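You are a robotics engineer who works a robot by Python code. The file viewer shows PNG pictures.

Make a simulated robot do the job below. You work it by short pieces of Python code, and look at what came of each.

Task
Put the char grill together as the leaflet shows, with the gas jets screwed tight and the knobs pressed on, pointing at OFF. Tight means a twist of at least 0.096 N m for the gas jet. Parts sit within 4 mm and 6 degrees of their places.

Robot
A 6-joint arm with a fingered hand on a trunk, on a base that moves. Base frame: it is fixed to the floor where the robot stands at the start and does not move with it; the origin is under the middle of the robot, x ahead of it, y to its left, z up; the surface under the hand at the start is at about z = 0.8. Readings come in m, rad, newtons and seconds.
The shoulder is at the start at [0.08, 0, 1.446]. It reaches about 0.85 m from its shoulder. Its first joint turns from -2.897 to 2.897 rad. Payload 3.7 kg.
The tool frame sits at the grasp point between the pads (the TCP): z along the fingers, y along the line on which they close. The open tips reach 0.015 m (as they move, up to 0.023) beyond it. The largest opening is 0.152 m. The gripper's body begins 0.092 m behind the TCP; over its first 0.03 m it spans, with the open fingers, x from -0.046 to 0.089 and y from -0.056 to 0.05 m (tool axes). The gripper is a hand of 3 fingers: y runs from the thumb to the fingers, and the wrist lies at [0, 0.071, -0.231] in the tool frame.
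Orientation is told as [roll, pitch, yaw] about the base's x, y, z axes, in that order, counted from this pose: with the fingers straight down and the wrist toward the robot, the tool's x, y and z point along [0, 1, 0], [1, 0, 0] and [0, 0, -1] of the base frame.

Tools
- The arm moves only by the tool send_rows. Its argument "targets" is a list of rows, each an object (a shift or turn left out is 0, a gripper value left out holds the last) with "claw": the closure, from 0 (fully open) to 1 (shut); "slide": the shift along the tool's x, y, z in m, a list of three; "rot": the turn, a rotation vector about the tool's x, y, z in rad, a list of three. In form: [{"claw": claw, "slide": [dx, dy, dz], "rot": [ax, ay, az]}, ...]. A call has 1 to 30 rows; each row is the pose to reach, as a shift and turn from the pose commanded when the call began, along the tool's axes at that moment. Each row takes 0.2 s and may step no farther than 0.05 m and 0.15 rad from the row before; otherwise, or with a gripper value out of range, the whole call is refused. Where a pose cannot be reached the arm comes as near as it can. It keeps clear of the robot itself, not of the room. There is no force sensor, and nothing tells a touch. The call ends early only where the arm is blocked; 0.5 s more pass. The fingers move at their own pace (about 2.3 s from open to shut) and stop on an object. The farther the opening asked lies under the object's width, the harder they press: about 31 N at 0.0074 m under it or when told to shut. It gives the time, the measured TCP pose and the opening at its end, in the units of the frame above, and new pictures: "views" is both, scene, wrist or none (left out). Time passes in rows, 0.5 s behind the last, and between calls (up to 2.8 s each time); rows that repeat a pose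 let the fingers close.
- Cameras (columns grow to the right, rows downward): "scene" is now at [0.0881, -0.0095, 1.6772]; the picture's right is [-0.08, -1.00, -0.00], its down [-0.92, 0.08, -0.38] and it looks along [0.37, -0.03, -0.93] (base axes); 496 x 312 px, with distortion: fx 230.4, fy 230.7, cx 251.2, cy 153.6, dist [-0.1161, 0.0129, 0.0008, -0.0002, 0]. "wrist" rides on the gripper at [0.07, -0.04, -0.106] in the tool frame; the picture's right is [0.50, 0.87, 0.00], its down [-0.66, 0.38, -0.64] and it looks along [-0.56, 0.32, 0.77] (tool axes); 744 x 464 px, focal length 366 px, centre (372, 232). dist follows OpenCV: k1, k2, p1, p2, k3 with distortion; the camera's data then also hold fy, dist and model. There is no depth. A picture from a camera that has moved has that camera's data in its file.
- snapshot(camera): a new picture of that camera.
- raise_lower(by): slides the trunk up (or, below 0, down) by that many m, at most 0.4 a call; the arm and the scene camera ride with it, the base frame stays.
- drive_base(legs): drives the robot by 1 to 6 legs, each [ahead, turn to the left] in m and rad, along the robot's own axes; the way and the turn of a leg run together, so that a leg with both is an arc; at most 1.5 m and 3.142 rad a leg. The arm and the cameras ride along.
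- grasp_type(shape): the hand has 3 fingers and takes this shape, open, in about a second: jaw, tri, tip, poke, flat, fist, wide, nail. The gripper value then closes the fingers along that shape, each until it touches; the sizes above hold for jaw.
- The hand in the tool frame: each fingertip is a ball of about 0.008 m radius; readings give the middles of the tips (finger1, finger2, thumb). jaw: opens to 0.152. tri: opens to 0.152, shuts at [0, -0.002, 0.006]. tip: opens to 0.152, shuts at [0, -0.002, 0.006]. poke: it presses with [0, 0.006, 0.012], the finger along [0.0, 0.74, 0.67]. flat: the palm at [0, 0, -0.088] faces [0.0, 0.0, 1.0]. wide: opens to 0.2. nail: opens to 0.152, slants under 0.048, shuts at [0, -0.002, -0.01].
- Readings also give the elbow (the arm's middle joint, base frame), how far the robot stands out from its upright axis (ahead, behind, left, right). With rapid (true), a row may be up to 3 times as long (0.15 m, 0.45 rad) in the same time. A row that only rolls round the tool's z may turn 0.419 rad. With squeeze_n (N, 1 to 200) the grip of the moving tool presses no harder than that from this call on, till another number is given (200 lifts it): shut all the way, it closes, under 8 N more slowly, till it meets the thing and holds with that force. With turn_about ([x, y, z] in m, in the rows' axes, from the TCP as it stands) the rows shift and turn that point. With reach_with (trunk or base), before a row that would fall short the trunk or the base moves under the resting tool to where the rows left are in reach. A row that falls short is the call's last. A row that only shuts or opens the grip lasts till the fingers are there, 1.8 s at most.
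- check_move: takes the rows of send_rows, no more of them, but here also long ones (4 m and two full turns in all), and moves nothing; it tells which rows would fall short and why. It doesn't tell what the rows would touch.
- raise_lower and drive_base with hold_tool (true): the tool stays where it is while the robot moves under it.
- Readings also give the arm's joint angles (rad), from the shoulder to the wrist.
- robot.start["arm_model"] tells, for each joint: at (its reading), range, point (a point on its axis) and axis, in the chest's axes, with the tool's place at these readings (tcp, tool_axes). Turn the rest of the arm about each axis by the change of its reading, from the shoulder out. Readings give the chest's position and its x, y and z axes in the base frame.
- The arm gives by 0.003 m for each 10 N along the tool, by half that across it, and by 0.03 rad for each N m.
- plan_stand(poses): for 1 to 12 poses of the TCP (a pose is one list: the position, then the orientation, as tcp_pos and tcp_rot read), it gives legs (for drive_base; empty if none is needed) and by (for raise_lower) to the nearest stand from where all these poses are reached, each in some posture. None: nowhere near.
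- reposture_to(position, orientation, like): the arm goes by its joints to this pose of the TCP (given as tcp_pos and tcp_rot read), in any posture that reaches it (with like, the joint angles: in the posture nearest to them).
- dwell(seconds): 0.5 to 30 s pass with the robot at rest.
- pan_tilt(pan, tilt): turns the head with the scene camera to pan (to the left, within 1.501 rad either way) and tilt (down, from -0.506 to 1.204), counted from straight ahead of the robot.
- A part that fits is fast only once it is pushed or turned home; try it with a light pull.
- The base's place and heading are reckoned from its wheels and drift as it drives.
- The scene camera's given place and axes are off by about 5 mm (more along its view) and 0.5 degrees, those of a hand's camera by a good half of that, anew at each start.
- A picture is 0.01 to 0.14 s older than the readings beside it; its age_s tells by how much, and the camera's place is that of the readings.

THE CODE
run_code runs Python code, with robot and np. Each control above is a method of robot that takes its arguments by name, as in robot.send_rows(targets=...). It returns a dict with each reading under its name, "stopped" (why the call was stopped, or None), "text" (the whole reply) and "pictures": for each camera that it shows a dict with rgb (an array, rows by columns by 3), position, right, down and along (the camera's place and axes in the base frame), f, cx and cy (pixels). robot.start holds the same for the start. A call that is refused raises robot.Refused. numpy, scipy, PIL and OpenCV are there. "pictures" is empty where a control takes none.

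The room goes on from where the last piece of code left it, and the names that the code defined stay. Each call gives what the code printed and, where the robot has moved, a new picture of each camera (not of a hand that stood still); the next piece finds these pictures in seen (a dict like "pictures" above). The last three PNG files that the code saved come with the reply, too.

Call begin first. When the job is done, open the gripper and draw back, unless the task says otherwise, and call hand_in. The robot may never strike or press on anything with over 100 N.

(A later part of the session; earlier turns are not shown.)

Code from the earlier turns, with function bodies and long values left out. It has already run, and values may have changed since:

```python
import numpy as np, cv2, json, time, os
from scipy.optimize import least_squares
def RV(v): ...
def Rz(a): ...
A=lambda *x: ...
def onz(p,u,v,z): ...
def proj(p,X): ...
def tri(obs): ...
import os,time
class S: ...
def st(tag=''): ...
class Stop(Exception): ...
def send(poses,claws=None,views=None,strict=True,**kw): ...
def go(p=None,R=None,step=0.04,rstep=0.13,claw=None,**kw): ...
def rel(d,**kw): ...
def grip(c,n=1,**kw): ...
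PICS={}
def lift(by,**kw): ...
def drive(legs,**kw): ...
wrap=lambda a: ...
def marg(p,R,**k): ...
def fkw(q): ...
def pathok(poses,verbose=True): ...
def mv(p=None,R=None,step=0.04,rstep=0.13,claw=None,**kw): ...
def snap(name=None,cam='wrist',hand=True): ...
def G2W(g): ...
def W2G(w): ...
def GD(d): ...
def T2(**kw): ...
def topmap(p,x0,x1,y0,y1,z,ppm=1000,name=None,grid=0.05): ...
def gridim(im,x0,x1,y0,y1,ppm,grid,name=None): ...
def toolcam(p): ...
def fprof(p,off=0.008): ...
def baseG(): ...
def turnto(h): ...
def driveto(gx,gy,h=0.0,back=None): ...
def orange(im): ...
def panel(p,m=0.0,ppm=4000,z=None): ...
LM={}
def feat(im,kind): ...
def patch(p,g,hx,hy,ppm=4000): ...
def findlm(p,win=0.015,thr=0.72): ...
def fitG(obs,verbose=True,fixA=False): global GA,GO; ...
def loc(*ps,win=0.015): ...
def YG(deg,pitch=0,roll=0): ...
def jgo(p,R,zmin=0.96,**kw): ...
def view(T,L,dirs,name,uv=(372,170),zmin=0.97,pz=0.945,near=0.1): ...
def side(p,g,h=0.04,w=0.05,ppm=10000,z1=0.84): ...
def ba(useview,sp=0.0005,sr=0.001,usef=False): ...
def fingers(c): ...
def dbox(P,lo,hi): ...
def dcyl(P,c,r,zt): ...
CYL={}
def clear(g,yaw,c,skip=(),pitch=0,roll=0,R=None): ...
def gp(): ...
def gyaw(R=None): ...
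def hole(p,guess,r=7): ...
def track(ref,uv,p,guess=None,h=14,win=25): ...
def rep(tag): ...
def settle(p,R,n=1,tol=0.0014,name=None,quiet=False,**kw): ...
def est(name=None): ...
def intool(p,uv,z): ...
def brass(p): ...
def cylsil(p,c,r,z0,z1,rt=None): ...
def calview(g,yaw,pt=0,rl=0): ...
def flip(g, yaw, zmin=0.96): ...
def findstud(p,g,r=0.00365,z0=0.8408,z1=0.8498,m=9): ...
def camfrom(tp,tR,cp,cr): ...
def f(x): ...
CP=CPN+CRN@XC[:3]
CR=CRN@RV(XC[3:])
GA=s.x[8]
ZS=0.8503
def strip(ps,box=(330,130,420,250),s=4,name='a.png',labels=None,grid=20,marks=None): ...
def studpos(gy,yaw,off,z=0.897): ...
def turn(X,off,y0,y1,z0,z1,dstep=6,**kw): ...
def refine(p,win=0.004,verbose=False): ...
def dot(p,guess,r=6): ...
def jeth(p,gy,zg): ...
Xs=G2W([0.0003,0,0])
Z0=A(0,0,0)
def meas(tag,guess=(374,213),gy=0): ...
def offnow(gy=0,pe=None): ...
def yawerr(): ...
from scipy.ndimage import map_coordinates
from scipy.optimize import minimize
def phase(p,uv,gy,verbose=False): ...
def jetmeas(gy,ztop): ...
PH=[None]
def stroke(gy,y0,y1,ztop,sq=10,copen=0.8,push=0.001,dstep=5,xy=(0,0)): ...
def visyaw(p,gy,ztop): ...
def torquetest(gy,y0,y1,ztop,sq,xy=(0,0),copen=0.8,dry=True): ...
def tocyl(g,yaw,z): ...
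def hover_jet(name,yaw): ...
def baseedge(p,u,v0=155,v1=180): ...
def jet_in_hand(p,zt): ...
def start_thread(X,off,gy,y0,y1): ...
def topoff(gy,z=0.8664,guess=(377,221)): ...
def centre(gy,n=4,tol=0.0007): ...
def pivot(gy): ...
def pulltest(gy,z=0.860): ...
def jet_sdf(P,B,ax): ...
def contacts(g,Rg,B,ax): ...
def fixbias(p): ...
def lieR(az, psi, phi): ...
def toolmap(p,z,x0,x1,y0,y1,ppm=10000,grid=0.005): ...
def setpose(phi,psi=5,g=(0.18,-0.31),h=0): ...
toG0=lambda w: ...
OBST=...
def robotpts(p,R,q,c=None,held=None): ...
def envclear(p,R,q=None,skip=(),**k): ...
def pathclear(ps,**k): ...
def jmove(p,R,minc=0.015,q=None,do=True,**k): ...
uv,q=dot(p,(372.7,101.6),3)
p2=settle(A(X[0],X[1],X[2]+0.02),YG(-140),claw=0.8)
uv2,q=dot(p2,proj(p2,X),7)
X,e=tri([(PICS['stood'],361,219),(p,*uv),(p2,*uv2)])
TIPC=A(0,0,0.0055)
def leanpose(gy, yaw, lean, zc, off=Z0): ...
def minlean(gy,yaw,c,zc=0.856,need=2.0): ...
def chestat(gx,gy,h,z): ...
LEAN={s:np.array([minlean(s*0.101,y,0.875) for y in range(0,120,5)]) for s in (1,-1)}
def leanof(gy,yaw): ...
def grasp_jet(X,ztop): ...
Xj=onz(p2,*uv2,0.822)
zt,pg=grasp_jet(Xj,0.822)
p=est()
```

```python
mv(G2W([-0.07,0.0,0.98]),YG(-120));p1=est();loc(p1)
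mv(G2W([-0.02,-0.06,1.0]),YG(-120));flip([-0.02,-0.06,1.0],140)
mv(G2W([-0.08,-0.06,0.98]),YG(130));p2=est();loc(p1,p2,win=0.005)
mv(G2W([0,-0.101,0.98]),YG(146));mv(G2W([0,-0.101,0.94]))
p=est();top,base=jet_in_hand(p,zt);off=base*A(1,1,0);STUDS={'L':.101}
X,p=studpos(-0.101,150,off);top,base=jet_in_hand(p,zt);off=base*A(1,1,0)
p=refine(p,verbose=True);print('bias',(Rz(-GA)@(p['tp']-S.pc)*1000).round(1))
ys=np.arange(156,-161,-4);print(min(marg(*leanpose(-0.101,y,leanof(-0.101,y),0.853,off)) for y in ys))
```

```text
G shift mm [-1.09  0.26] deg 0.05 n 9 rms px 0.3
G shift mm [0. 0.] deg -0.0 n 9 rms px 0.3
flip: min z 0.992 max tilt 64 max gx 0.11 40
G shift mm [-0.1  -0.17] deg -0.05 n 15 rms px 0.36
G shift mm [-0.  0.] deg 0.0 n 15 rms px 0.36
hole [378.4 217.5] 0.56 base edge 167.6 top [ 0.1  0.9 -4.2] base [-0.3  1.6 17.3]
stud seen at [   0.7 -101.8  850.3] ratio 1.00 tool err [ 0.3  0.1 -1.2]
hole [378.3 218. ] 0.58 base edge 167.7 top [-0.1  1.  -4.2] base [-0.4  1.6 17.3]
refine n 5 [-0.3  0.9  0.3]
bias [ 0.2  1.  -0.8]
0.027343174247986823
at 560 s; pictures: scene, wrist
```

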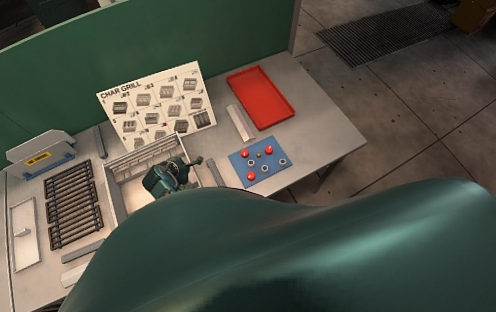

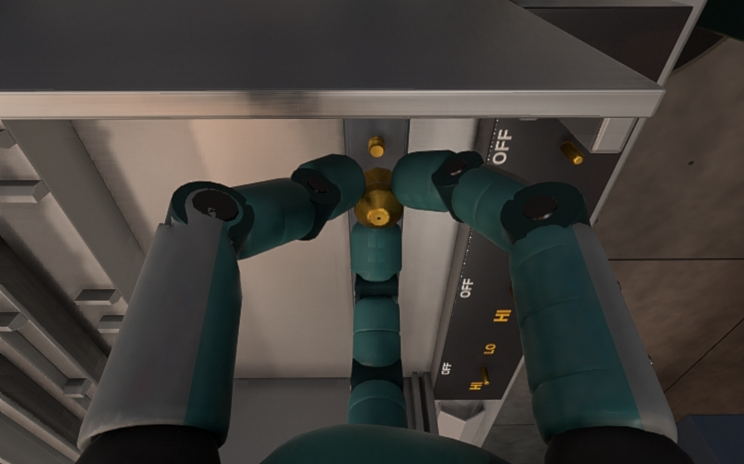

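```python
def sweep(gy,y0,y1,z0,z1,off,bias,dstep=4,extra=0):
    n=max(1,int(np.ceil(abs(y1-y0)/dstep)));ps=[]
    for k in range(1,n+1):
        y=y0+(y1-y0)*k/n;l=leanof(gy,y);p_,R_=leanpose(gy,y,l+(extra if l>0 else 0),z0+(z1-z0)*k/n,off);ps.append((p_-bias,R_))
    if not pathok(ps): raise Stop('sweep not feasible')
    return send(ps)
gy=-0.101;bias=GD([0.0002,0.0007,0]);off=(top+base)/2*A(1,1,0)
for zc in (0.866,0.860,0.8555,0.854):
    p_,R_=leanpose(gy,152,0,zc,off);go(p_-bias,R_,step=0.006);p=refine(est());print(zc,'err',(Rz(-GA)@(p['tp']-p_)*1000).round(1),p['nlm'])
ps=[];y=152
for y1 in (124,94,64,34,20):
    sweep(gy,y,y1,0.854,0.854,off,bias);y=y1;print(y,'lean',leanof(gy,y),'w',S.w,'q',S.q.round(2),end=' ');d,p=topoff(gy,guess=(377,219));ps.append(p)
strip(ps,box=(335,150,420,245),s=4,grid=20)
```

```text
0.866 err [ 1.3 -1.7 -0.9] 2
0.86 err [ 1.7 -2.1  1.4] 3
0.8555 err [ 2.  -2.4  3.9] 2
0.854 err [ 1.2 -1.1  0.6] 2
124 lean 0.30000000000000004 w 0.015 q [-0.32  0.21  0.    1.26 -0.7  -1.33 -1.7 ]   top off [-0.3 -0.2] base off [-1.6 -2.1] tool z 859.0 cmd z 859.5 n 2 0.56
94 lean 8.6 w 0.0151 q [-0.4   0.42  0.    0.89 -0.78 -1.65 -1.16]   top off [-0.  -0.6] base off [ 1.9 -2.2] tool z 858.3 cmd z 859.6 n 1 0.54
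64 lean 3.5 w 0.0145 q [-0.31  0.51  0.    0.76 -0.54 -1.81 -0.76]   top off [-1.7 -0.3] base off [-0.7 -1.2] tool z 857.8 cmd z 859.6 n 0 0.55
34 lean 0.0 w 0.0146 q [-0.21  0.58  0.    0.64 -0.25 -1.88 -0.36]   top off [-1.6 -0.4] base off [-0.8 -0.4] tool z 857.6 cmd z 859.5 n 0 0.56
20 lean 0.0 w 0.0145 q [-0.18  0.62  0.    0.55 -0.1  -1.87 -0.15]   top off [-0.9 -0.1] base off [-0.2 -0.4] tool z 857.2 cmd z 859.5 n 1 0.55
at 573 s; pictures: scene, wrist, a.png
```

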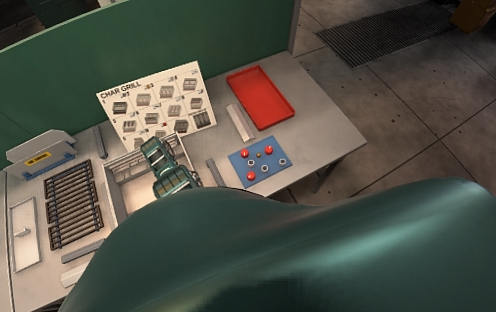

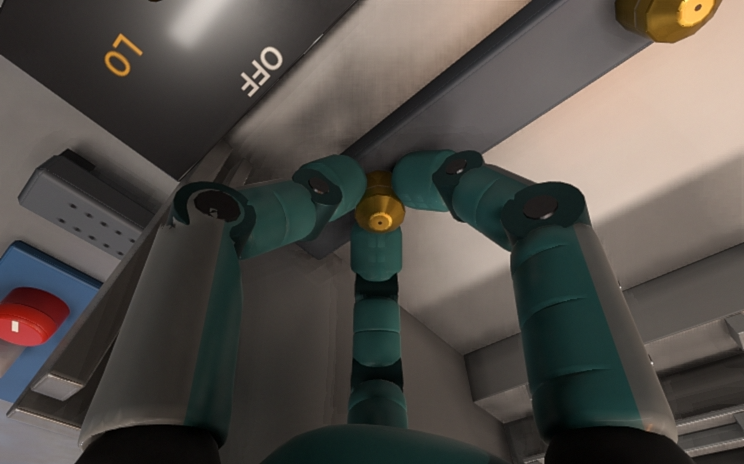

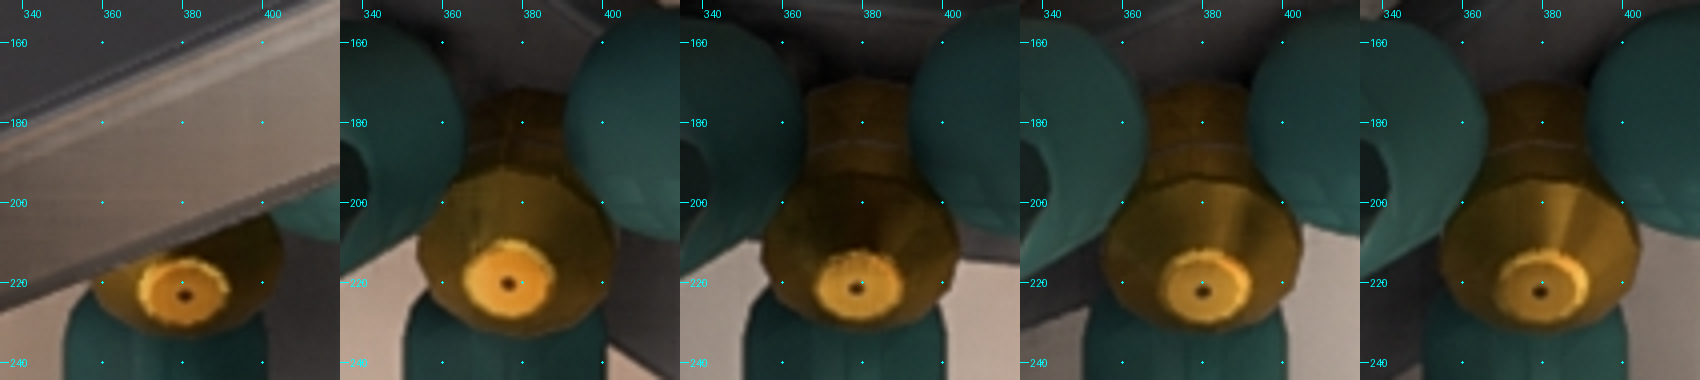

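```python
JETS={'M':0.0}
def refine(p,win=0.004,verbose=False):
    obs=[(G2W(LM[k]),uv) for k,(uv,m) in findlm(p,win,0.8).items()]
    for n,gy in STUDS.items():
        o=findstud(p,[0,gy,0],z1=ZS)
        if o is not None and 0.85<o[1]<1.15 and np.linalg.norm(W2G(onz(p,*o[0],ZS))[:2]-A(0,gy))<0.004: obs.append((G2W([0.0003,gy,ZS]),o[0]))
    for n,gy in JETS.items():
        Xj=G2W([0.0003,gy,0.8626]);g=proj(p,Xj)
        if 14<g[0]<730 and 14<g[1]<450:
            uv,q=dot(p,g,7)
            if q<0.7: obs.append((Xj,uv))
    p['nlm']=len(obs)
    if len(obs)<1: return p
    Xw=np.array([o[0] for o in obs]);U=np.array([o[1] for o in obs])
    f=lambda x:np.r_[((proj(camfrom(p['tp']+x[:3],RV(x[3:])@p['tR'],CP,CR),Xw)-U)/0.3).ravel(),x[:3]/0.0007,x[3:]/0.0012]
    s=least_squares(f,np.zeros(6),x_scale=0.001,loss='soft_l1',f_scale=2);q=dict(p);q['tp']=p['tp']+s.x[:3];q['tR']=RV(s.x[3:])@p['tR'];q.update(camfrom(q['tp'],q['tR'],CP,CR))
    if verbose: print('refine n',len(obs),(s.x[:3]*1000).round(1))
    return q
meas('now',(379,222),gy)
p0=S.pc.copy()
for dz in (0.003,0.0065):
    go(p0+A(0,0,dz));meas('pull',(379,221),gy)
go(p0+A(0,0,0.001));p=meas('back',(379,222),gy)
```

```text
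now cmd [  -1.2 -101.9  859.5] read [  -0.2 -102.9  857.1] ref [  -0.7 -102.7  857.2] n 1 hole [379.6 222.6] 0.55 top z 865.2 side 0.8 w 0.0145
pull cmd [  -1.2 -101.9  862.5] read [  -0.4 -101.7  858.9] ref [  -0.9 -102.   859.1] n 1 hole [380.  221.6] 0.53 top z 865.7 side 0.2 w 0.0138
pull cmd [  -1.2 -101.9  866. ] read [  -1.1 -102.1  860.6] ref [  -1.1 -102.   860.2] n 1 hole [379.1 219.3] 0.54 top z 865.3 side 0.5 w 0.0133
back cmd [  -1.2 -101.9  860.5] read [   1.  -101.8  860.1] ref [  -0.7 -101.5  860. ] n 1 hole [379.1 220.3] 0.53 top z 865.7 side 0.0 w 0.0133
at 575 s; pictures: scene, wrist
```

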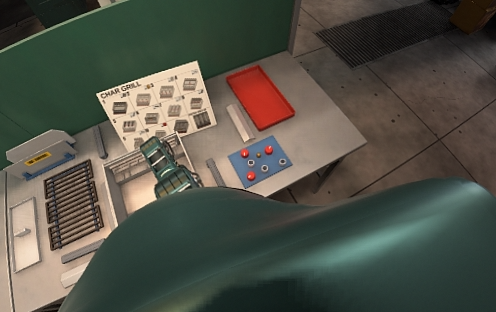

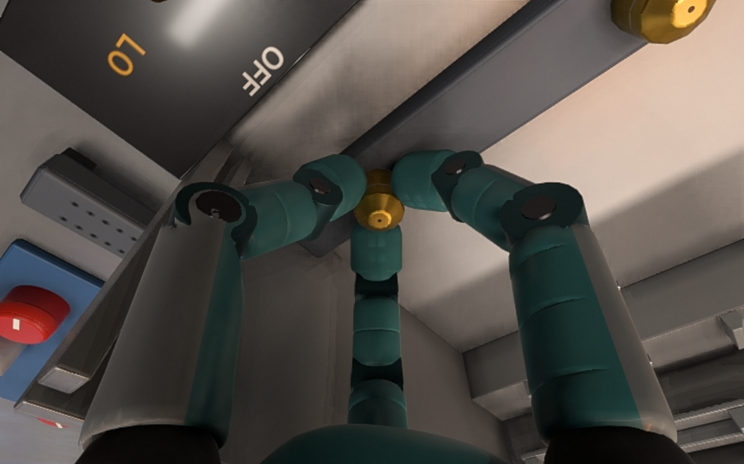

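```python
y=20
for y1 in (-30,-70,-108):
    sweep(gy,y,y1,0.8545,0.8545,off,bias);y=y1;meas(y,(378,220),gy)
grip(0.83,2);zt,ph,p=jetmeas(gy,0.865);PH[0]=ph[0];print(zt,ph,(Rz(-GA)@(p['tp']-S.pc)*1000).round(1));fixbias(p)
for k in range(6):
    zt,p,dp=stroke(gy,-85,-110,zt,copen=0.83,dstep=6.5,push=0.0)
```

```text
-30 cmd [  -0.9 -100.   859.8] read [   1.4 -101.5  858. ] ref [  -1.3 -100.5  858.4] n 1 hole [378.6 224.5] 0.66 top z 865.3 side 0.7 w 0.0140
-70 cmd [ -0.1 -99.9 859.9] read [  1.5 -99.7 858.2] ref [  0.2 -99.5 859.1] n 2 hole [380.  223.2] 0.55 top z 865.3 side 0.1 w 0.0134
-108 cmd [   0.7 -100.6  860. ] read [   1.9 -102.2  857.7] ref [   1.  -100.3  859.2] n 3 hole [378.1 222.4] 0.61 top z 865.6 side 0.2 w 0.0147
0.8654579441131091 (np.float64(18.0), np.float64(0.015)) [1.1 0.3 0.1]
stroke -85>-110 yawerr -0.16 -0.03 -0.02 w 0.0143 dz -1.7 top 865.5 phase 24.4 0.018 turned mod30 23.6 of 25 tool [  0.5  -0.1 859.7]
stroke -85>-110 yawerr 0.13 -0.31 -0.14 w 0.0138 dz -1.9 top 865.3 phase 0.6 0.018 turned mod30 23.8 of 25 tool [  0.4  -0.  859.4]
stroke -85>-110 yawerr 0.13 -0.14 0.09 w 0.0169 dz -2.7 top 865.1 phase 6.2 0.012 turned mod30 24.4 of 25 tool [  0.5  -0.2 859.7]
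stroke -85>-110 yawerr -0.10 -0.08 -0.08 w 0.0161 dz -3.3 top 865.2 phase 11.5 0.016 turned mod30 24.7 of 25 tool [  0.5  -0.5 859.9]
stroke -85>-110 yawerr -0.22 0.03 0.03 w 0.0140 dz -2.5 top 865.0 phase 18.6 0.017 turned mod30 22.9 of 25 tool [ -0.3  -1.2 859.6]
stroke -85>-110 yawerr -0.27 0.20 0.09 w 0.0153 dz -1.7 top 865.0 phase 25.7 0.018 turned mod30 22.9 of 25 tool [ -0.5  -0.8 859.6]
at 617 s; pictures: scene, wrist
```

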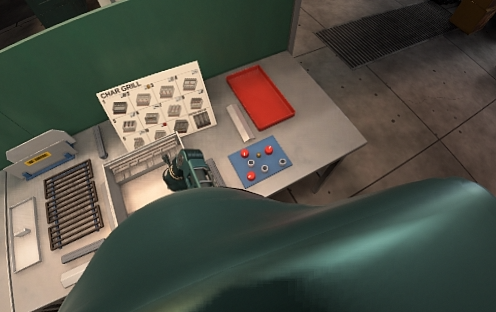

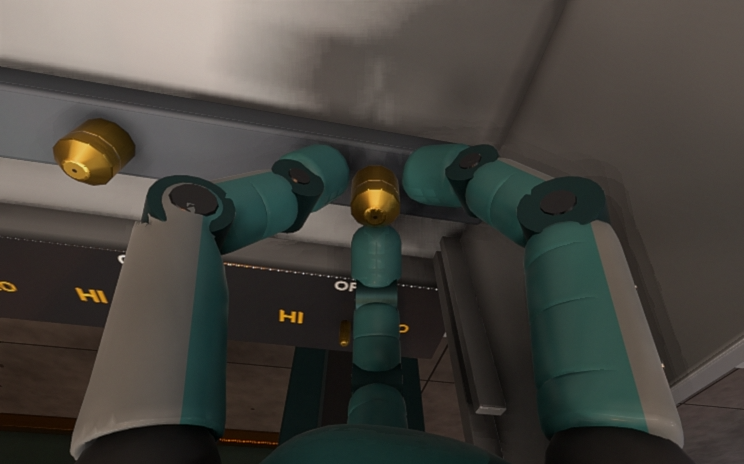

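```python
def run_strokes(gy,y0,y1,zt,n,**k):
    exp=(y0-y1)-1.3;log=[]
    import io,contextlib
    for i in range(n):
        with contextlib.redirect_stdout(io.StringIO()): z,p,dp=stroke(gy,y0,y1,zt,copen=0.83,dstep=6.5,push=0.0,**k)
        log.append((round(z*1000,1),float(dp)))
        if abs(z-zt)<0.001: zt=0.5*zt+0.5*z
        if abs(wrap(np.radians((dp-exp)*12)))>np.radians(4*12): break
    print([(float(a),b) for a,b in log],'tool',(W2G(p['tp'])*1000).round(1));return zt,p
t0=time.time();zt,p=run_strokes(gy,-85,-110,zt,34);print(time.time()-t0)
```

```text
[(865.1, 22.7), (864.7, 24.6), (864.6, 22.2), (864.5, 25.2), (864.6, 24.6), (864.3, 22.8), (864.3, 23.1), (864.3, 23.8), (864.1, 25.2), (864.1, 23.6), (864.0, 24.2), (864.0, 22.1), (863.9, 23.8), (863.8, 24.4), (863.5, 23.2), (863.5, 23.8), (863.6, 23.0), (863.5, 24.3), (863.5, 24.6), (863.4, 23.6), (863.2, 22.7), (863.2, 24.3), (863.3, 26.3), (862.9, 23.8), (862.8, 23.5), (863.0, 23.6), (862.7, 23.4), (862.6, 20.7), (862.8, 4.6)] tool [  -0.2 -101.3  857. ]
170.08112812042236
at 777 s; pictures: scene, wrist
```

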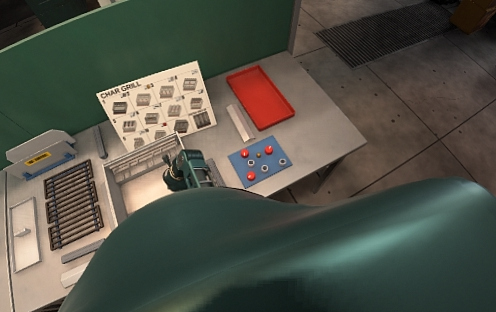

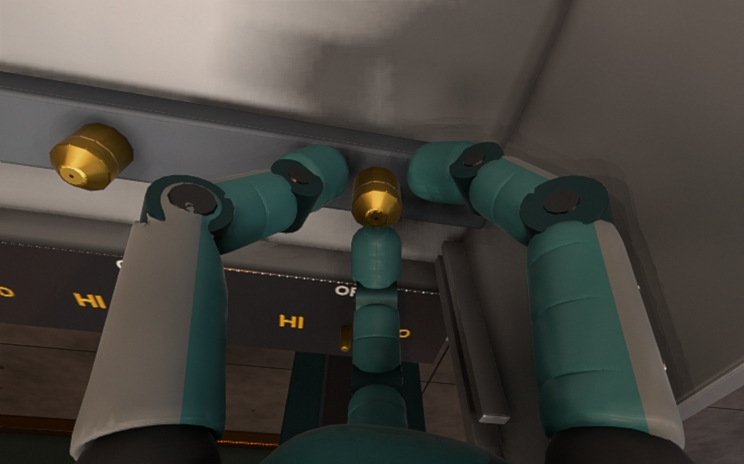

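```python
for sq in (10,14,14): torquetest(gy,-86,-108,0.8626,sq,copen=0.83,dry=False)
mv(G2W([0,gy,0.857]),YG(-97));mv(G2W([0,gy,0.94]),step=0.015);mv(G2W([0,-0.12,1.0]))
JETS['R']=-0.101;del CYL['studR'];CYL['jetR']=([0.0003,-0.101],.009,.8626)
for c in (0.8,0.82):
    print([(y,float(clear([*CYL['j3'][0],.8255],y,c,['j3'])[0])) for y in range(130,171,5)],[(y,float(clear([*CYL['j3'][0],.8255],y,c,['j3'])[0])) for y in range(-105,-70,5)])
```

```text
sq 10 [('grip', (np.float64(10.6), 3), np.float64(6.7)), ('released', (np.float64(3.5), 3), np.float64(1.7))] top 862.7 turned 0.0
sq 14 [('grip', (np.float64(9.6), 3), np.float64(8.7)), ('released', (np.float64(0.1), 3), np.float64(1.7))] top 862.5 turned 5.5
sq 14 [('grip', (np.float64(9.2), 3), np.float64(8.7)), ('released', (np.float64(2.5), 3), np.float64(0.6))] top 862.6 turned 4.2
[(130, 1.5), (135, 3.4), (140, 5.8), (145, 5.3), (150, 2.4), (155, -0.4), (160, -2.7), (165, -4.6), (170, -5.7)] [(-105, 3.4), (-100, 5.8), (-95, 5.3), (-90, 2.4), (-85, -0.4), (-80, -2.7), (-75, -4.6)]
[(130, 2.5), (135, 4.3), (140, 6.5), (145, 5.9), (150, 3.1), (155, 0.5), (160, -1.7), (165, -3.3), (170, -4.4)] [(-105, 4.3), (-100, 6.5), (-95, 5.9), (-90, 3.1), (-85, 0.5), (-80, -1.7), (-75, -3.3)]
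at 797 s; pictures: scene, wrist
```

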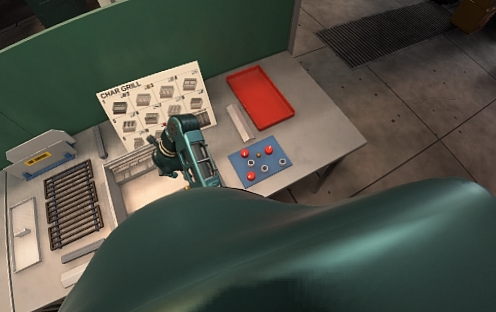

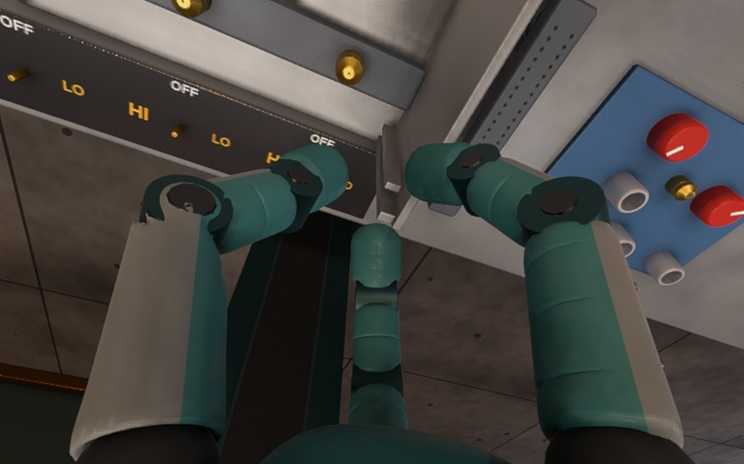

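```python
mv(G2W([-0.07,-0.06,1.0]),YG(-125));drive([[0.075,0]],hold_tool=True);print(baseG())
mv(G2W([-0.07,-0.03,0.98]),YG(-125));p1=est();loc(p1)
g=CYL['j3'][0]
for z in (0.826,0.85,0.88,0.92): print(z,marg(G2W([*g,z]),YG(-98)))
mv(G2W([-0.03,-0.2,1.0]),YG(-135));mv(G2W([0.0,-0.4,0.97]),YG(-145));mv(G2W([*g,0.90]),YG(-120),claw=0.82);mv(G2W([*g,0.865]),YG(-98))
p=settle(G2W([*g,0.85]),YG(-98));uv,q=dot(p,proj(p,G2W([*g,0.8298])),8);X=onz(p,*uv,0.8298);print('jet at',W2G(X),q)
ys=np.arange(190,-140,-4);print(''.join('#' if m>0.02 else '.' for m in [marg(*leanpose(0.101,y,leanof(0.101,y),0.853)) for y in ys]))
```

```text
base [ 0.0689 -0.362   0.2   ] None
[-0.3873 -0.1672  0.0187]
G shift mm [0.7 0.4] deg -0.1 n 9 rms px 0.15
G shift mm [0. 0.] deg 0.0 n 9 rms px 0.15
0.826 -9
0.85 0.3242553892429396
0.88 0.2212910696473196
0.92 0.04970854168241212
settle 0 err mm [0.8 0.9 0. ] rot [ 0.003 -0.001 -0.001]
jet at [ 0.0127 -0.4296  0.8298] 0.64
#################################################################################..
at 808 s; pictures: scene, wrist
```

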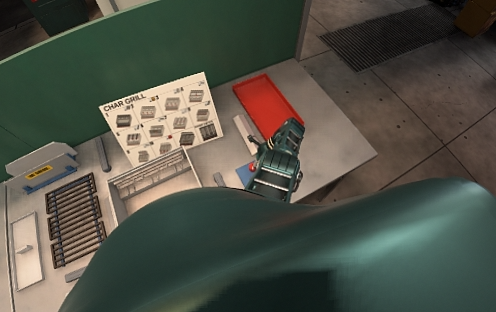

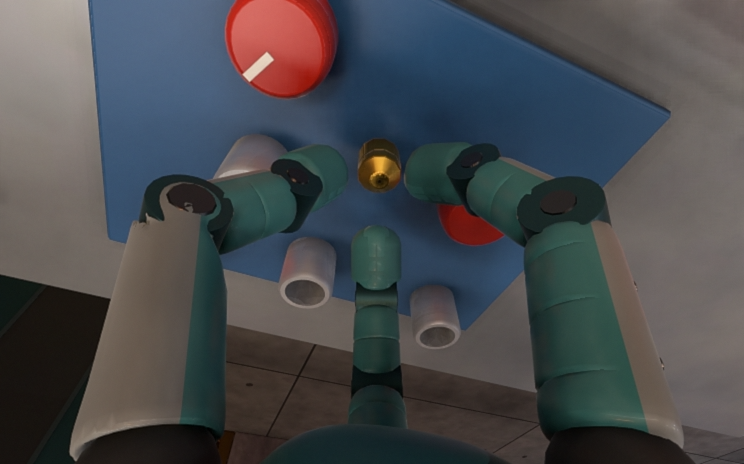

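```python
lift(-0.03,hold_tool=True);print(marg(A(X[0],X[1],0.8255),YG(-98)))
p=settle(A(X[0],X[1],0.846),YG(-98));uv,q=dot(p,proj(p,X),8);X=(X+onz(p,*uv,0.8298))/2
zt,pg=grasp_jet(X,0.8298);del CYL['j3']
mv(G2W([*g,0.88]),YG(-115));mv(G2W([0.0,-0.4,0.96]),YG(-148))
lift(S.r['trunk travel left (down, up)'][1]-0.002)
mv(G2W([0.0,-0.2,1.0]),YG(-135));mv(G2W([0.0,-0.03,1.0]),YG(-110));flip([0.0,0.0,1.0],160)
mv(G2W([-0.07,0.03,0.98]),YG(150));p1=est();loc(p1,win=0.005)
gy=0.101;STUDS={}
mv(G2W([0,gy,0.98]),YG(140));mv(G2W([0,gy,0.94]),YG(110))
p=est();top,base=jet_in_hand(p,zt);off=base*A(1,1,0)
X,p=studpos(gy,106,off);top,base=jet_in_hand(p,zt)
p=refine(p,verbose=True);print('bias',(Rz(-GA)@(p['tp']-S.pc)*1000).round(1))
```

```text
0.39793424856107373
settle 1 err mm [-1.8  1.  -0.3] rot [-0.005  0.001 -0.001]
settle 0 err mm [-0.4  0.4  0.8] rot [-0.005  0.001 -0.001]
w 0.0136 hole [377.8549 217.0195] 0.71 z 0.8263091512510485
flip: min z 0.992 max tilt 65 max gx 0.13 41
G shift mm [-0.42  0.57] deg -0.02 n 3 rms px 0.06
G shift mm [ 0.01 -0.01] deg -0.01 n 3 rms px 0.06
hole [379.3 217. ] 0.53 base edge 167.5 top [-0.   1.4 -3.5] base [-0.5  2.1 18. ]
stud seen at [  1.5 101.5 850.3] ratio 0.99 tool err [-0.1  0.6  0.5]
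hole [378.9 217.4] 0.6 base edge 166.7 top [-0.2  1.3 -3.5] base [-0.3  1.8 18. ]
refine n 2 [-0.7 -0.3 -0.1]
bias [-0.8  0.4  0.4]
at 836 s; pictures: scene, wrist
```

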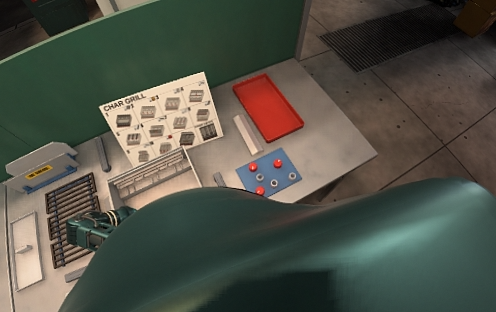

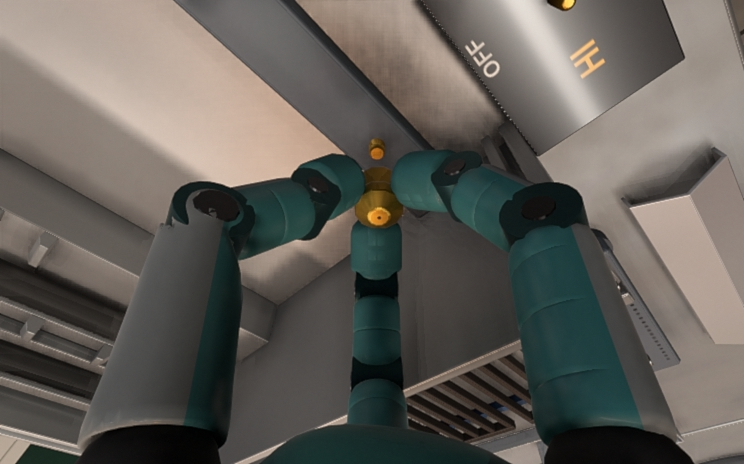

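```python
bias=GD([-0.0008,0.0002,0]);off=(top+base)/2*A(1,1,0)
for zc in (0.866,0.860,0.857,0.8545):
    p_,R_=leanpose(gy,109,0,zc,off);go(p_-bias,R_,step=0.006);p=refine(est());print(zc,'err',(Rz(-GA)@(p['tp']-p_)*1000).round(1),p['nlm'])
d,p=topoff(gy,guess=(378,219))
if np.linalg.norm(d)>0.001: bias=bias+d*0.8;go(S.pc-d*0.8);d,p=topoff(gy,guess=(378,219))
ps=[p];y=109
for y1 in (84,54,24,-6,-26):
    sweep(gy,y,y1,0.8545,0.8545,off,bias);y=y1;print(y,'lean',leanof(gy,y),'w',S.w,end=' ');d,p=topoff(gy,guess=(378,220));ps.append(p)
p0=S.pc.copy()
for dz in (0.003,0.0065,0.001):
    go(p0+A(0,0,dz));p=refine(est());print('pull cmd %.1f tool %.1f'%(S.pc[2]*1000,p['tp'][2]*1000),p['nlm'])
strip(ps,box=(335,150,420,245),s=3.6,grid=20)
```

```text
0.866 err [-0.3  1.1  0.7] 2
0.86 err [ 0.5  0.8 -0.2] 2
0.857 err [ 0.2  0.9 -0.5] 2
0.8545 err [0.3 0.9 1.6] 2
  top off [-0.   0.1] base off [0.1 0.6] tool z 861.6 cmd z 860.0 n 2 0.59
84 lean 0.09999999999999998 w 0.0141   top off [-0.3 -0.4] base off [0.1 0.2] tool z 861.2 cmd z 860.0 n 1 0.55
54 lean 4.3 w 0.0142   top off [-0.2 -0.5] base off [-0.2  1.6] tool z 860.6 cmd z 859.9 n 1 0.51
24 lean 8.4 w 0.0142   top off [-0.1  0.3] base off [2.2 2.4] tool z 861.0 cmd z 859.9 n 2 0.52
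-6 lean 0.0 w 0.0142   top off [0.2 0.3] base off [-1.3  4.7] tool z 861.3 cmd z 860.0 n 1 0.57
-26 lean 0.0 w 0.0144   top off [-1.6 -4.2] base off [-2.  6.] tool z 861.2 cmd z 860.0 n 2 1.0
pull cmd 863.0 tool 861.8 1
pull cmd 866.5 tool 862.4 2
pull cmd 861.0 tool 861.7 1
at 852 s; pictures: scene, wrist, a.png
```

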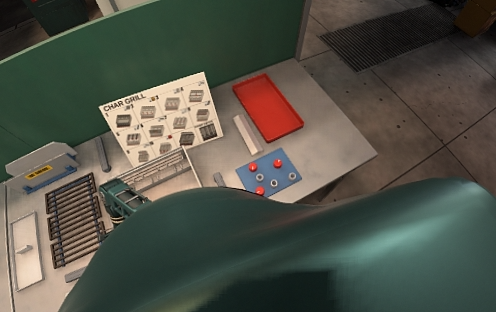

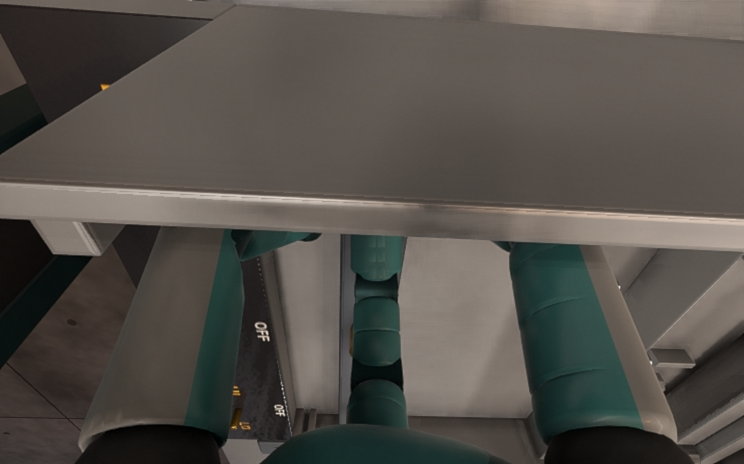

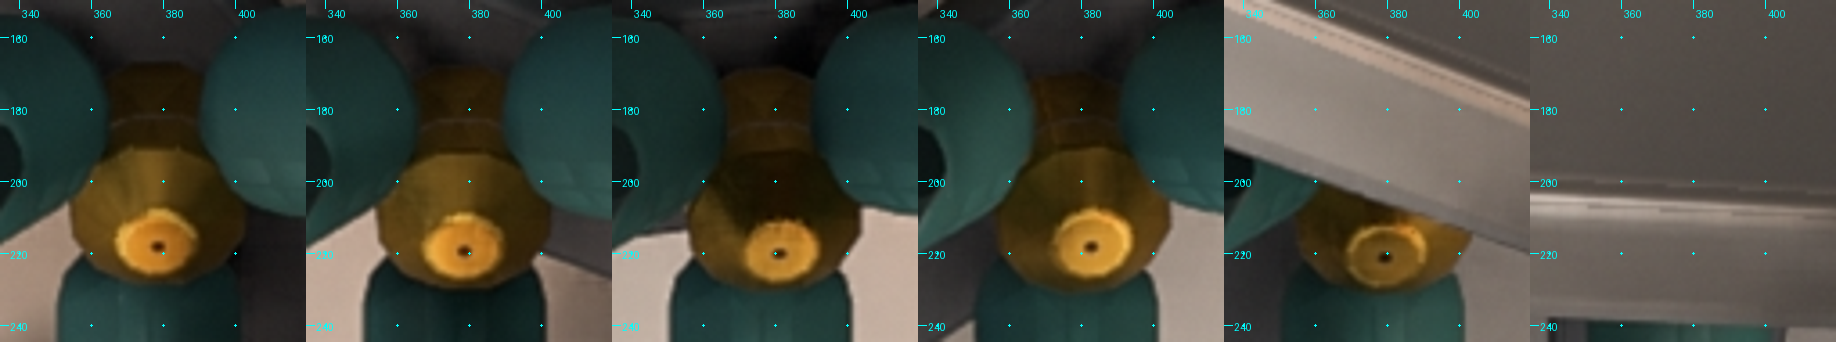

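```python
grip(0.835,2)
print(min(clear(W2G(leanpose(gy,y,leanof(gy,y)+3,0.857)[0]),0,0.835,R=leanpose(gy,y,leanof(gy,y)+3,0.857)[1],skip=['manif','floor','jetM','jetR'])[0] for y in range(-26,100,3)), min(marg(*leanpose(gy,y,leanof(gy,y)+3,0.857)) for y in range(-26,100,3)))
ps=[]
for y in np.linspace(-26,96,32)[1:]:
    l=leanof(gy,y)+3*min(1,(y+26)/12,(96-y)/12);p_,R_=leanpose(gy,y,l,0.857);ps.append((p_-bias,R_))
assert pathok(ps);send(ps)
zt,ph,p=jetmeas(gy,0.866);PH[0]=ph[0];print(zt,ph,(Rz(-GA)@(p['tp']-S.pc)*1000).round(1));fixbias(p)
t0=time.time();zt,p=run_strokes(gy,110,86,zt,22);print(time.time()-t0)
```

```text
1.5 0.11461020236378117
0.8656606570106931 (np.float64(24.0), np.float64(0.019)) [-1.4  0.9  0.6]
[(865.3, 21.9), (865.1, 23.8), (865.5, 22.1), (865.2, 23.6), (865.0, 21.6), (865.1, 22.9), (864.3, 22.5), (864.7, 23.3), (864.7, 22.2), (864.6, 23.0), (864.5, 22.7), (864.4, 23.6), (864.3, 21.2), (864.1, 22.5), (863.7, 20.9), (863.9, 23.9), (864.0, 22.9), (864.0, 22.4), (863.9, 21.4), (863.8, 23.7), (863.6, 23.7), (863.5, 21.0)] tool [  1.3  99.9 858.3]
107.50237607955933
at 972 s; pictures: scene, wrist
```

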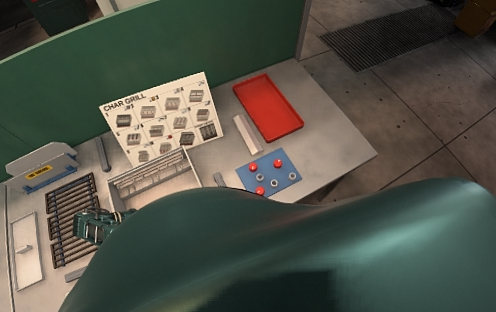

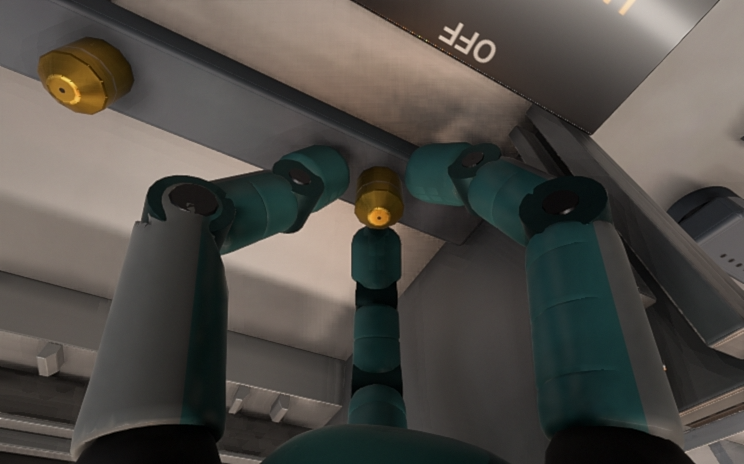

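```python
zt,p=run_strokes(gy,110,86,zt,26)
for sq in (10,14,14): torquetest(gy,109,87,0.8624,sq,copen=0.83,dry=False)
```

```text
[(863.5, 21.4), (864.6, 23.7), (863.1, 21.5), (863.1, 23.3), (863.4, 23.0), (863.1, 23.6), (863.3, 22.5), (862.9, 21.3), (863.0, 22.1), (862.8, 23.6), (862.8, 24.0), (863.1, 20.9), (863.2, 22.5), (862.7, 23.1), (862.5, 22.3), (862.3, 22.6), (862.3, 21.4), (862.6, 23.6), (862.2, 20.8), (862.0, 9.5)] tool [  0.8  98.8 856.6]
sq 10 [('grip', (np.float64(1.0), 1), np.float64(1.4)), ('released', (np.float64(-2.9), 1), np.float64(-2.6))] top 862.3 turned 4.1
sq 14 [('grip', (np.float64(7.8), 1), np.float64(7.4)), ('released', (np.float64(4.3), 1), np.float64(4.4))] top 862.1 turned 5.7
sq 14 [('grip', (np.float64(10.0), 1), np.float64(10.4)), ('released', (np.float64(-0.7), 1), np.float64(-0.6))] top 861.7 turned 3.9
at 1097 s; pictures: scene, wrist
```

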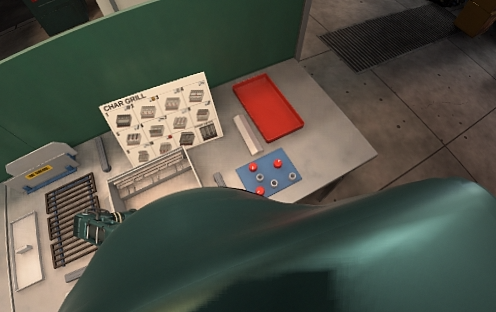

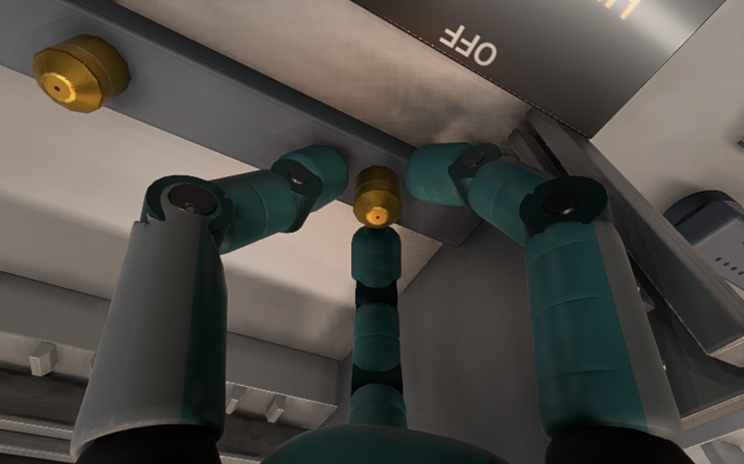

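```python
for k in range(6):
    dp=torquetest(gy,109,87,0.8622,14,copen=0.83,dry=False)
    if abs(dp)<1.0 and k>0: break
```

```text
sq 14 [('grip', (np.float64(6.0), 1), np.float64(5.4)), ('released', (np.float64(4.2), 1), np.float64(4.4))] top 861.9 turned 1.1
sq 14 [('grip', (np.float64(7.0), 1), np.float64(7.4)), ('released', (np.float64(2.6), 1), np.float64(2.4))] top 862.4 turned -0.5
at 1109 s; pictures: scene, wrist
```

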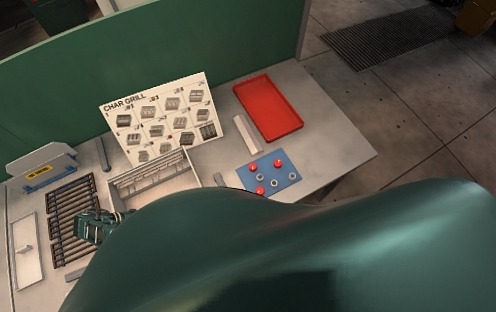

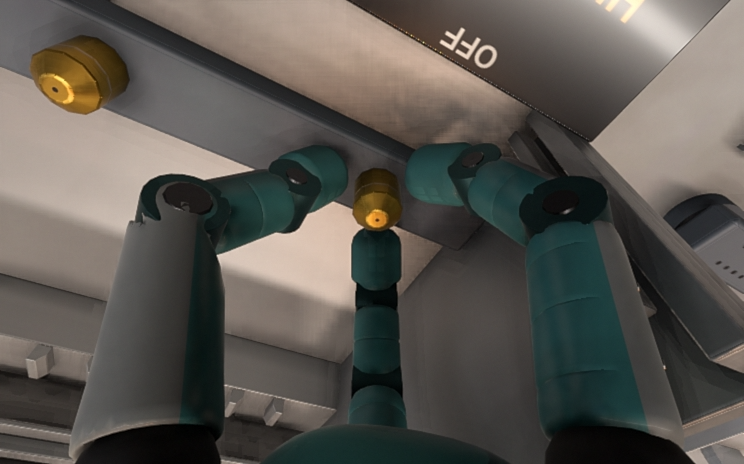

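```python
mv(G2W([0,gy,0.857]),YG(97));mv(G2W([0,gy,0.94]),step=0.015);mv(G2W([0,gy,0.98]),YG(130));JETS['L']=0.101;CYL['jetL']=([0.0003,0.101],.009,.8626)
gy=-0.101
mv(G2W([0,gy,0.98]),YG(144));mv(G2W([0,gy,0.89]));p=refine(est(),verbose=True);fixbias(p);mv(G2W([0.0003,gy,0.858]),step=0.008)
Xs=G2W([0.0003,gy,0])
for k in range(3):
    turn(Xs,Z0,gyaw(S.Rc),153,0.858,0.858,dstep=7);grip(1.0,2,squeeze_n=14);turn(Xs,Z0,153,131,0.858,0.858,dstep=4);e1=yawerr();grip(0.83,2);print('twist mrad',round(np.radians(e1-yawerr())*1000,1))
turn(Xs,Z0,131,144,0.858,0.858,dstep=7);mv(G2W([0,gy,0.94]),step=0.015);mv(G2W([0,gy,1.0]))
for n in ('s1','s2','s3'):
    g=A(*CYL[n][0],0.8325)
    print(n,[(y,float(clear(g,y,0.74,[n])[0]),round(float(marg(G2W(g),YG(y))),1)) for y in list(range(60,140,10))])
```

```text
path fails at 4 [ 0.402  -0.0273  0.9262] [0.     0.     1.8721] None [-0.8264  0.4706  0.      1.0643 -0.5513 -1.9767 -0.9562]
Traceback (most recent call last):
  File "code100", line 2, in <module>
    mv(G2W([0,gy,0.857]),YG(97));mv(G2W([0,gy,0.94]),step=0.015);mv(G2W([0,gy,0.98]),YG(130));JETS['L']=0.101;CYL['jetL']=([0.0003,0.101],.009,.8626)
                                 ~~^^^^^^^^^^^^^^^^^^^^^^^^^^^^^
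Stop: path not feasible
at 1109 s; pictures: scene, wrist
```

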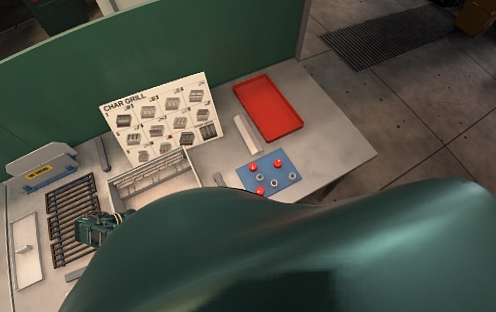

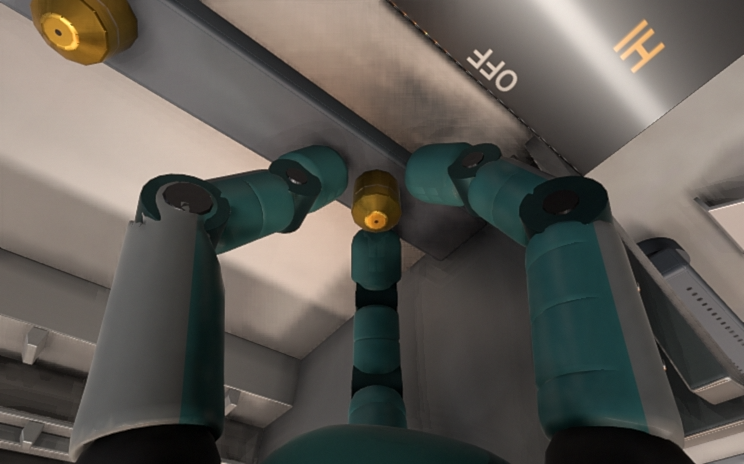

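```python
gy=0.101
mv(G2W([0,gy,0.89]),YG(100),step=0.015);mv(G2W([0,0.07,0.92]),YG(115));mv(G2W([0,0.05,0.97]),YG(140));JETS['L']=0.101;CYL['jetL']=([0.0003,0.101],.009,.8626)
gy=-0.101
mv(G2W([0,gy,0.96]),YG(144));mv(G2W([0,gy,0.89]));p=refine(est(),verbose=True);fixbias(p);mv(G2W([0.0003,gy,0.858]),step=0.008)
Xs=G2W([0.0003,gy,0])
for k in range(3):
    turn(Xs,Z0,gyaw(S.Rc),153,0.858,0.858,dstep=7);grip(1.0,2,squeeze_n=14);turn(Xs,Z0,153,131,0.858,0.858,dstep=4);e1=yawerr();grip(0.83,2);print('twist mrad',round(np.radians(e1-yawerr())*1000,1))
turn(Xs,Z0,131,144,0.858,0.858,dstep=7);mv(G2W([0,gy,0.94]),step=0.015);mv(G2W([0,gy,0.99]))
for n in ('s1','s2','s3'):
    g=A(*CYL[n][0],0.8325)
    print(n,[(y,float(clear(g,y,0.74,[n])[0]),round(float(marg(G2W(g),YG(y))),1)) for y in list(range(30,150,10))])
```

```text
refine n 4 [-0.9  1.6  0.3]
twist mrad 4.0
twist mrad 3.0
twist mrad 6.0
s1 [(30, 3.2, 0.3), (40, 2.2, 0.4), (50, -0.8, 0.5), (60, -1.7, 0.6), (70, -0.9, 0.7), (80, -2.6, 0.8), (90, -4.5, 0.9), (100, -4.3, 1.0), (110, -1.9, 0.8), (120, 2.0, 0.6), (130, 7.1, 0.3), (140, 6.2, -0.0)]
s2 [(30, 1.3, 0.4), (40, 2.6, 0.4), (50, 5.8, 0.5), (60, 10.4, 0.6), (70, 11.3, 0.7), (80, 6.2, 0.8), (90, 3.2, 1.0), (100, 2.6, 0.8), (110, 4.4, 0.6), (120, 8.6, 0.3), (130, 5.0, -0.0), (140, 2.2, 0.1)]
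s3 [(30, 20.1, 0.6), (40, 22.6, 0.6), (50, 25.1, 0.7), (60, 21.1, 0.8), (70, 18.9, 0.9), (80, 18.8, 1.0), (90, 20.9, 0.8), (100, 24.8, 0.6), (110, 30.2, 0.3), (120, 26.0, 0.0), (130, 22.0, 0.0), (140, 19.9, 0.3)]
at 1136 s; pictures: scene, wrist
```

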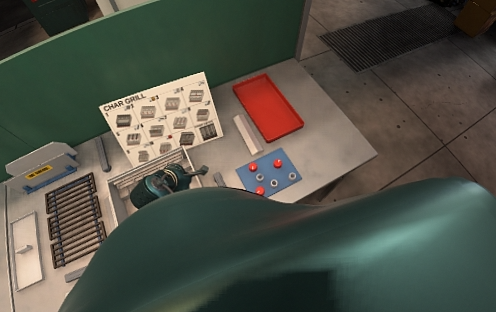

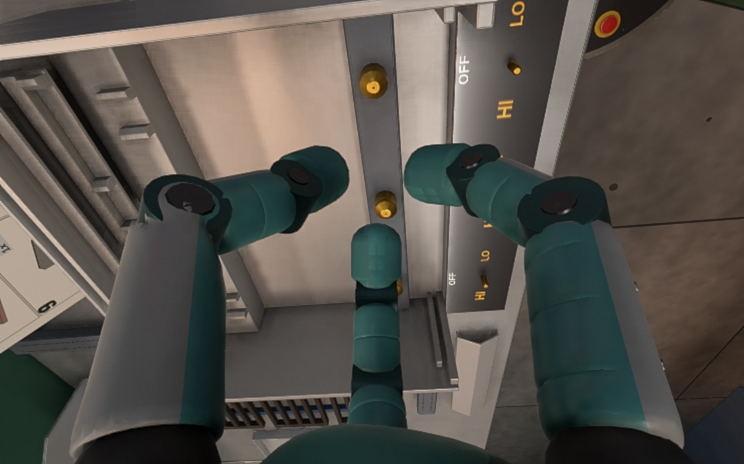

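```python
def circfit(p,c0,r0,U=A(1,0,0),V=A(0,1,0),dr=0.0015,dc=0.004,arc=None,sign=0):
    im=cv2.GaussianBlur(np.log(p['rgb'].astype(np.float32)+10),(0,0),0.6)
    a=np.linspace(0,2*np.pi,90,endpoint=False) if arc is None else np.linspace(arc[0],arc[1],60);D=np.outer(np.cos(a),U)+np.outer(np.sin(a),V)
    def sc(x):
        c=A(c0)+x[0]*U+x[1]*V;out=[]
        for e in (-0.0004,0.0004):
            uv=proj(p,c+D*(x[2]+e));out.append(np.stack([map_coordinates(im[...,k],[uv[:,1],uv[:,0]],order=1) for k in range(3)],1))
        d=out[1]-out[0];g=np.linalg.norm(d,axis=1) if sign==0 else np.clip(sign*d.sum(1)/1.73,0,None)
        return -np.sqrt(g+0.01).mean()
    G=[(x,y,r) for x in np.arange(-dc,dc+1e-9,0.0007) for y in np.arange(-dc,dc+1e-9,0.0007) for r in ([r0] if dr==0 else r0+np.arange(-1,2)*dr*0.5)]
    x=min(G,key=sc)
    if dr==0:
        s=minimize(lambda y:sc([y[0]/1000,y[1]/1000,r0]),np.array(x[:2])*1000,method='Nelder-Mead',options=dict(xatol=0.01,initial_simplex=np.array(x[:2])*1000+np.array([[0,0],[.3,0],[0,.3]])));x=[s.x[0]/1000,s.x[1]/1000,r0]
    else:
        s=minimize(lambda y:sc(y/1000),np.array(x)*1000,method='Nelder-Mead',options=dict(xatol=0.01,initial_simplex=np.array(x)*1000+np.r_[np.zeros((1,3)),np.eye(3)*.3]));x=s.x/1000
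    c=A(c0)+x[0]*U+x[1]*V
    return c,x[2],round(-s.fun,2),proj(p,c+D[::6]*x[2])
g=CYL['s3'][0]
mv(G2W([-0.04,-0.3,0.99]),YG(115));mv(G2W([*g,0.93]),YG(100),claw=0.72)
obs=[];mk=[];ps=[]
for yaw,z in ((105,0.862),(45,0.862)):
    p=settle(G2W([*g,z]),YG(yaw));c,r,q,m=circfit(p,G2W([*g,0.8358]),0.0098);print(W2G(c),r,q);obs.append((p,*proj(p,c)));mk.append(m);ps.append(p)
X,e=tri(obs);print(W2G(X),e)
strip(ps,box=(320,110,430,230),s=6,marks=mk)
```

```text
settle 1 err mm [-0.  -0.9  0.2] rot [ 0.    -0.006  0.   ]
[-0.0677 -0.4994  0.8358] 0.010019946708855481 1.08
settle 1 err mm [-0.6 -1.  -0.5] rot [-0.001 -0.001  0.002]
[-0.0683 -0.5008  0.8358] 0.009982141441074364 1.0
[-0.0689 -0.5004  0.8377] [[0.4, -0.9], [0.4, 0.9]]
at 1144 s; pictures: scene, wrist, a.png
```

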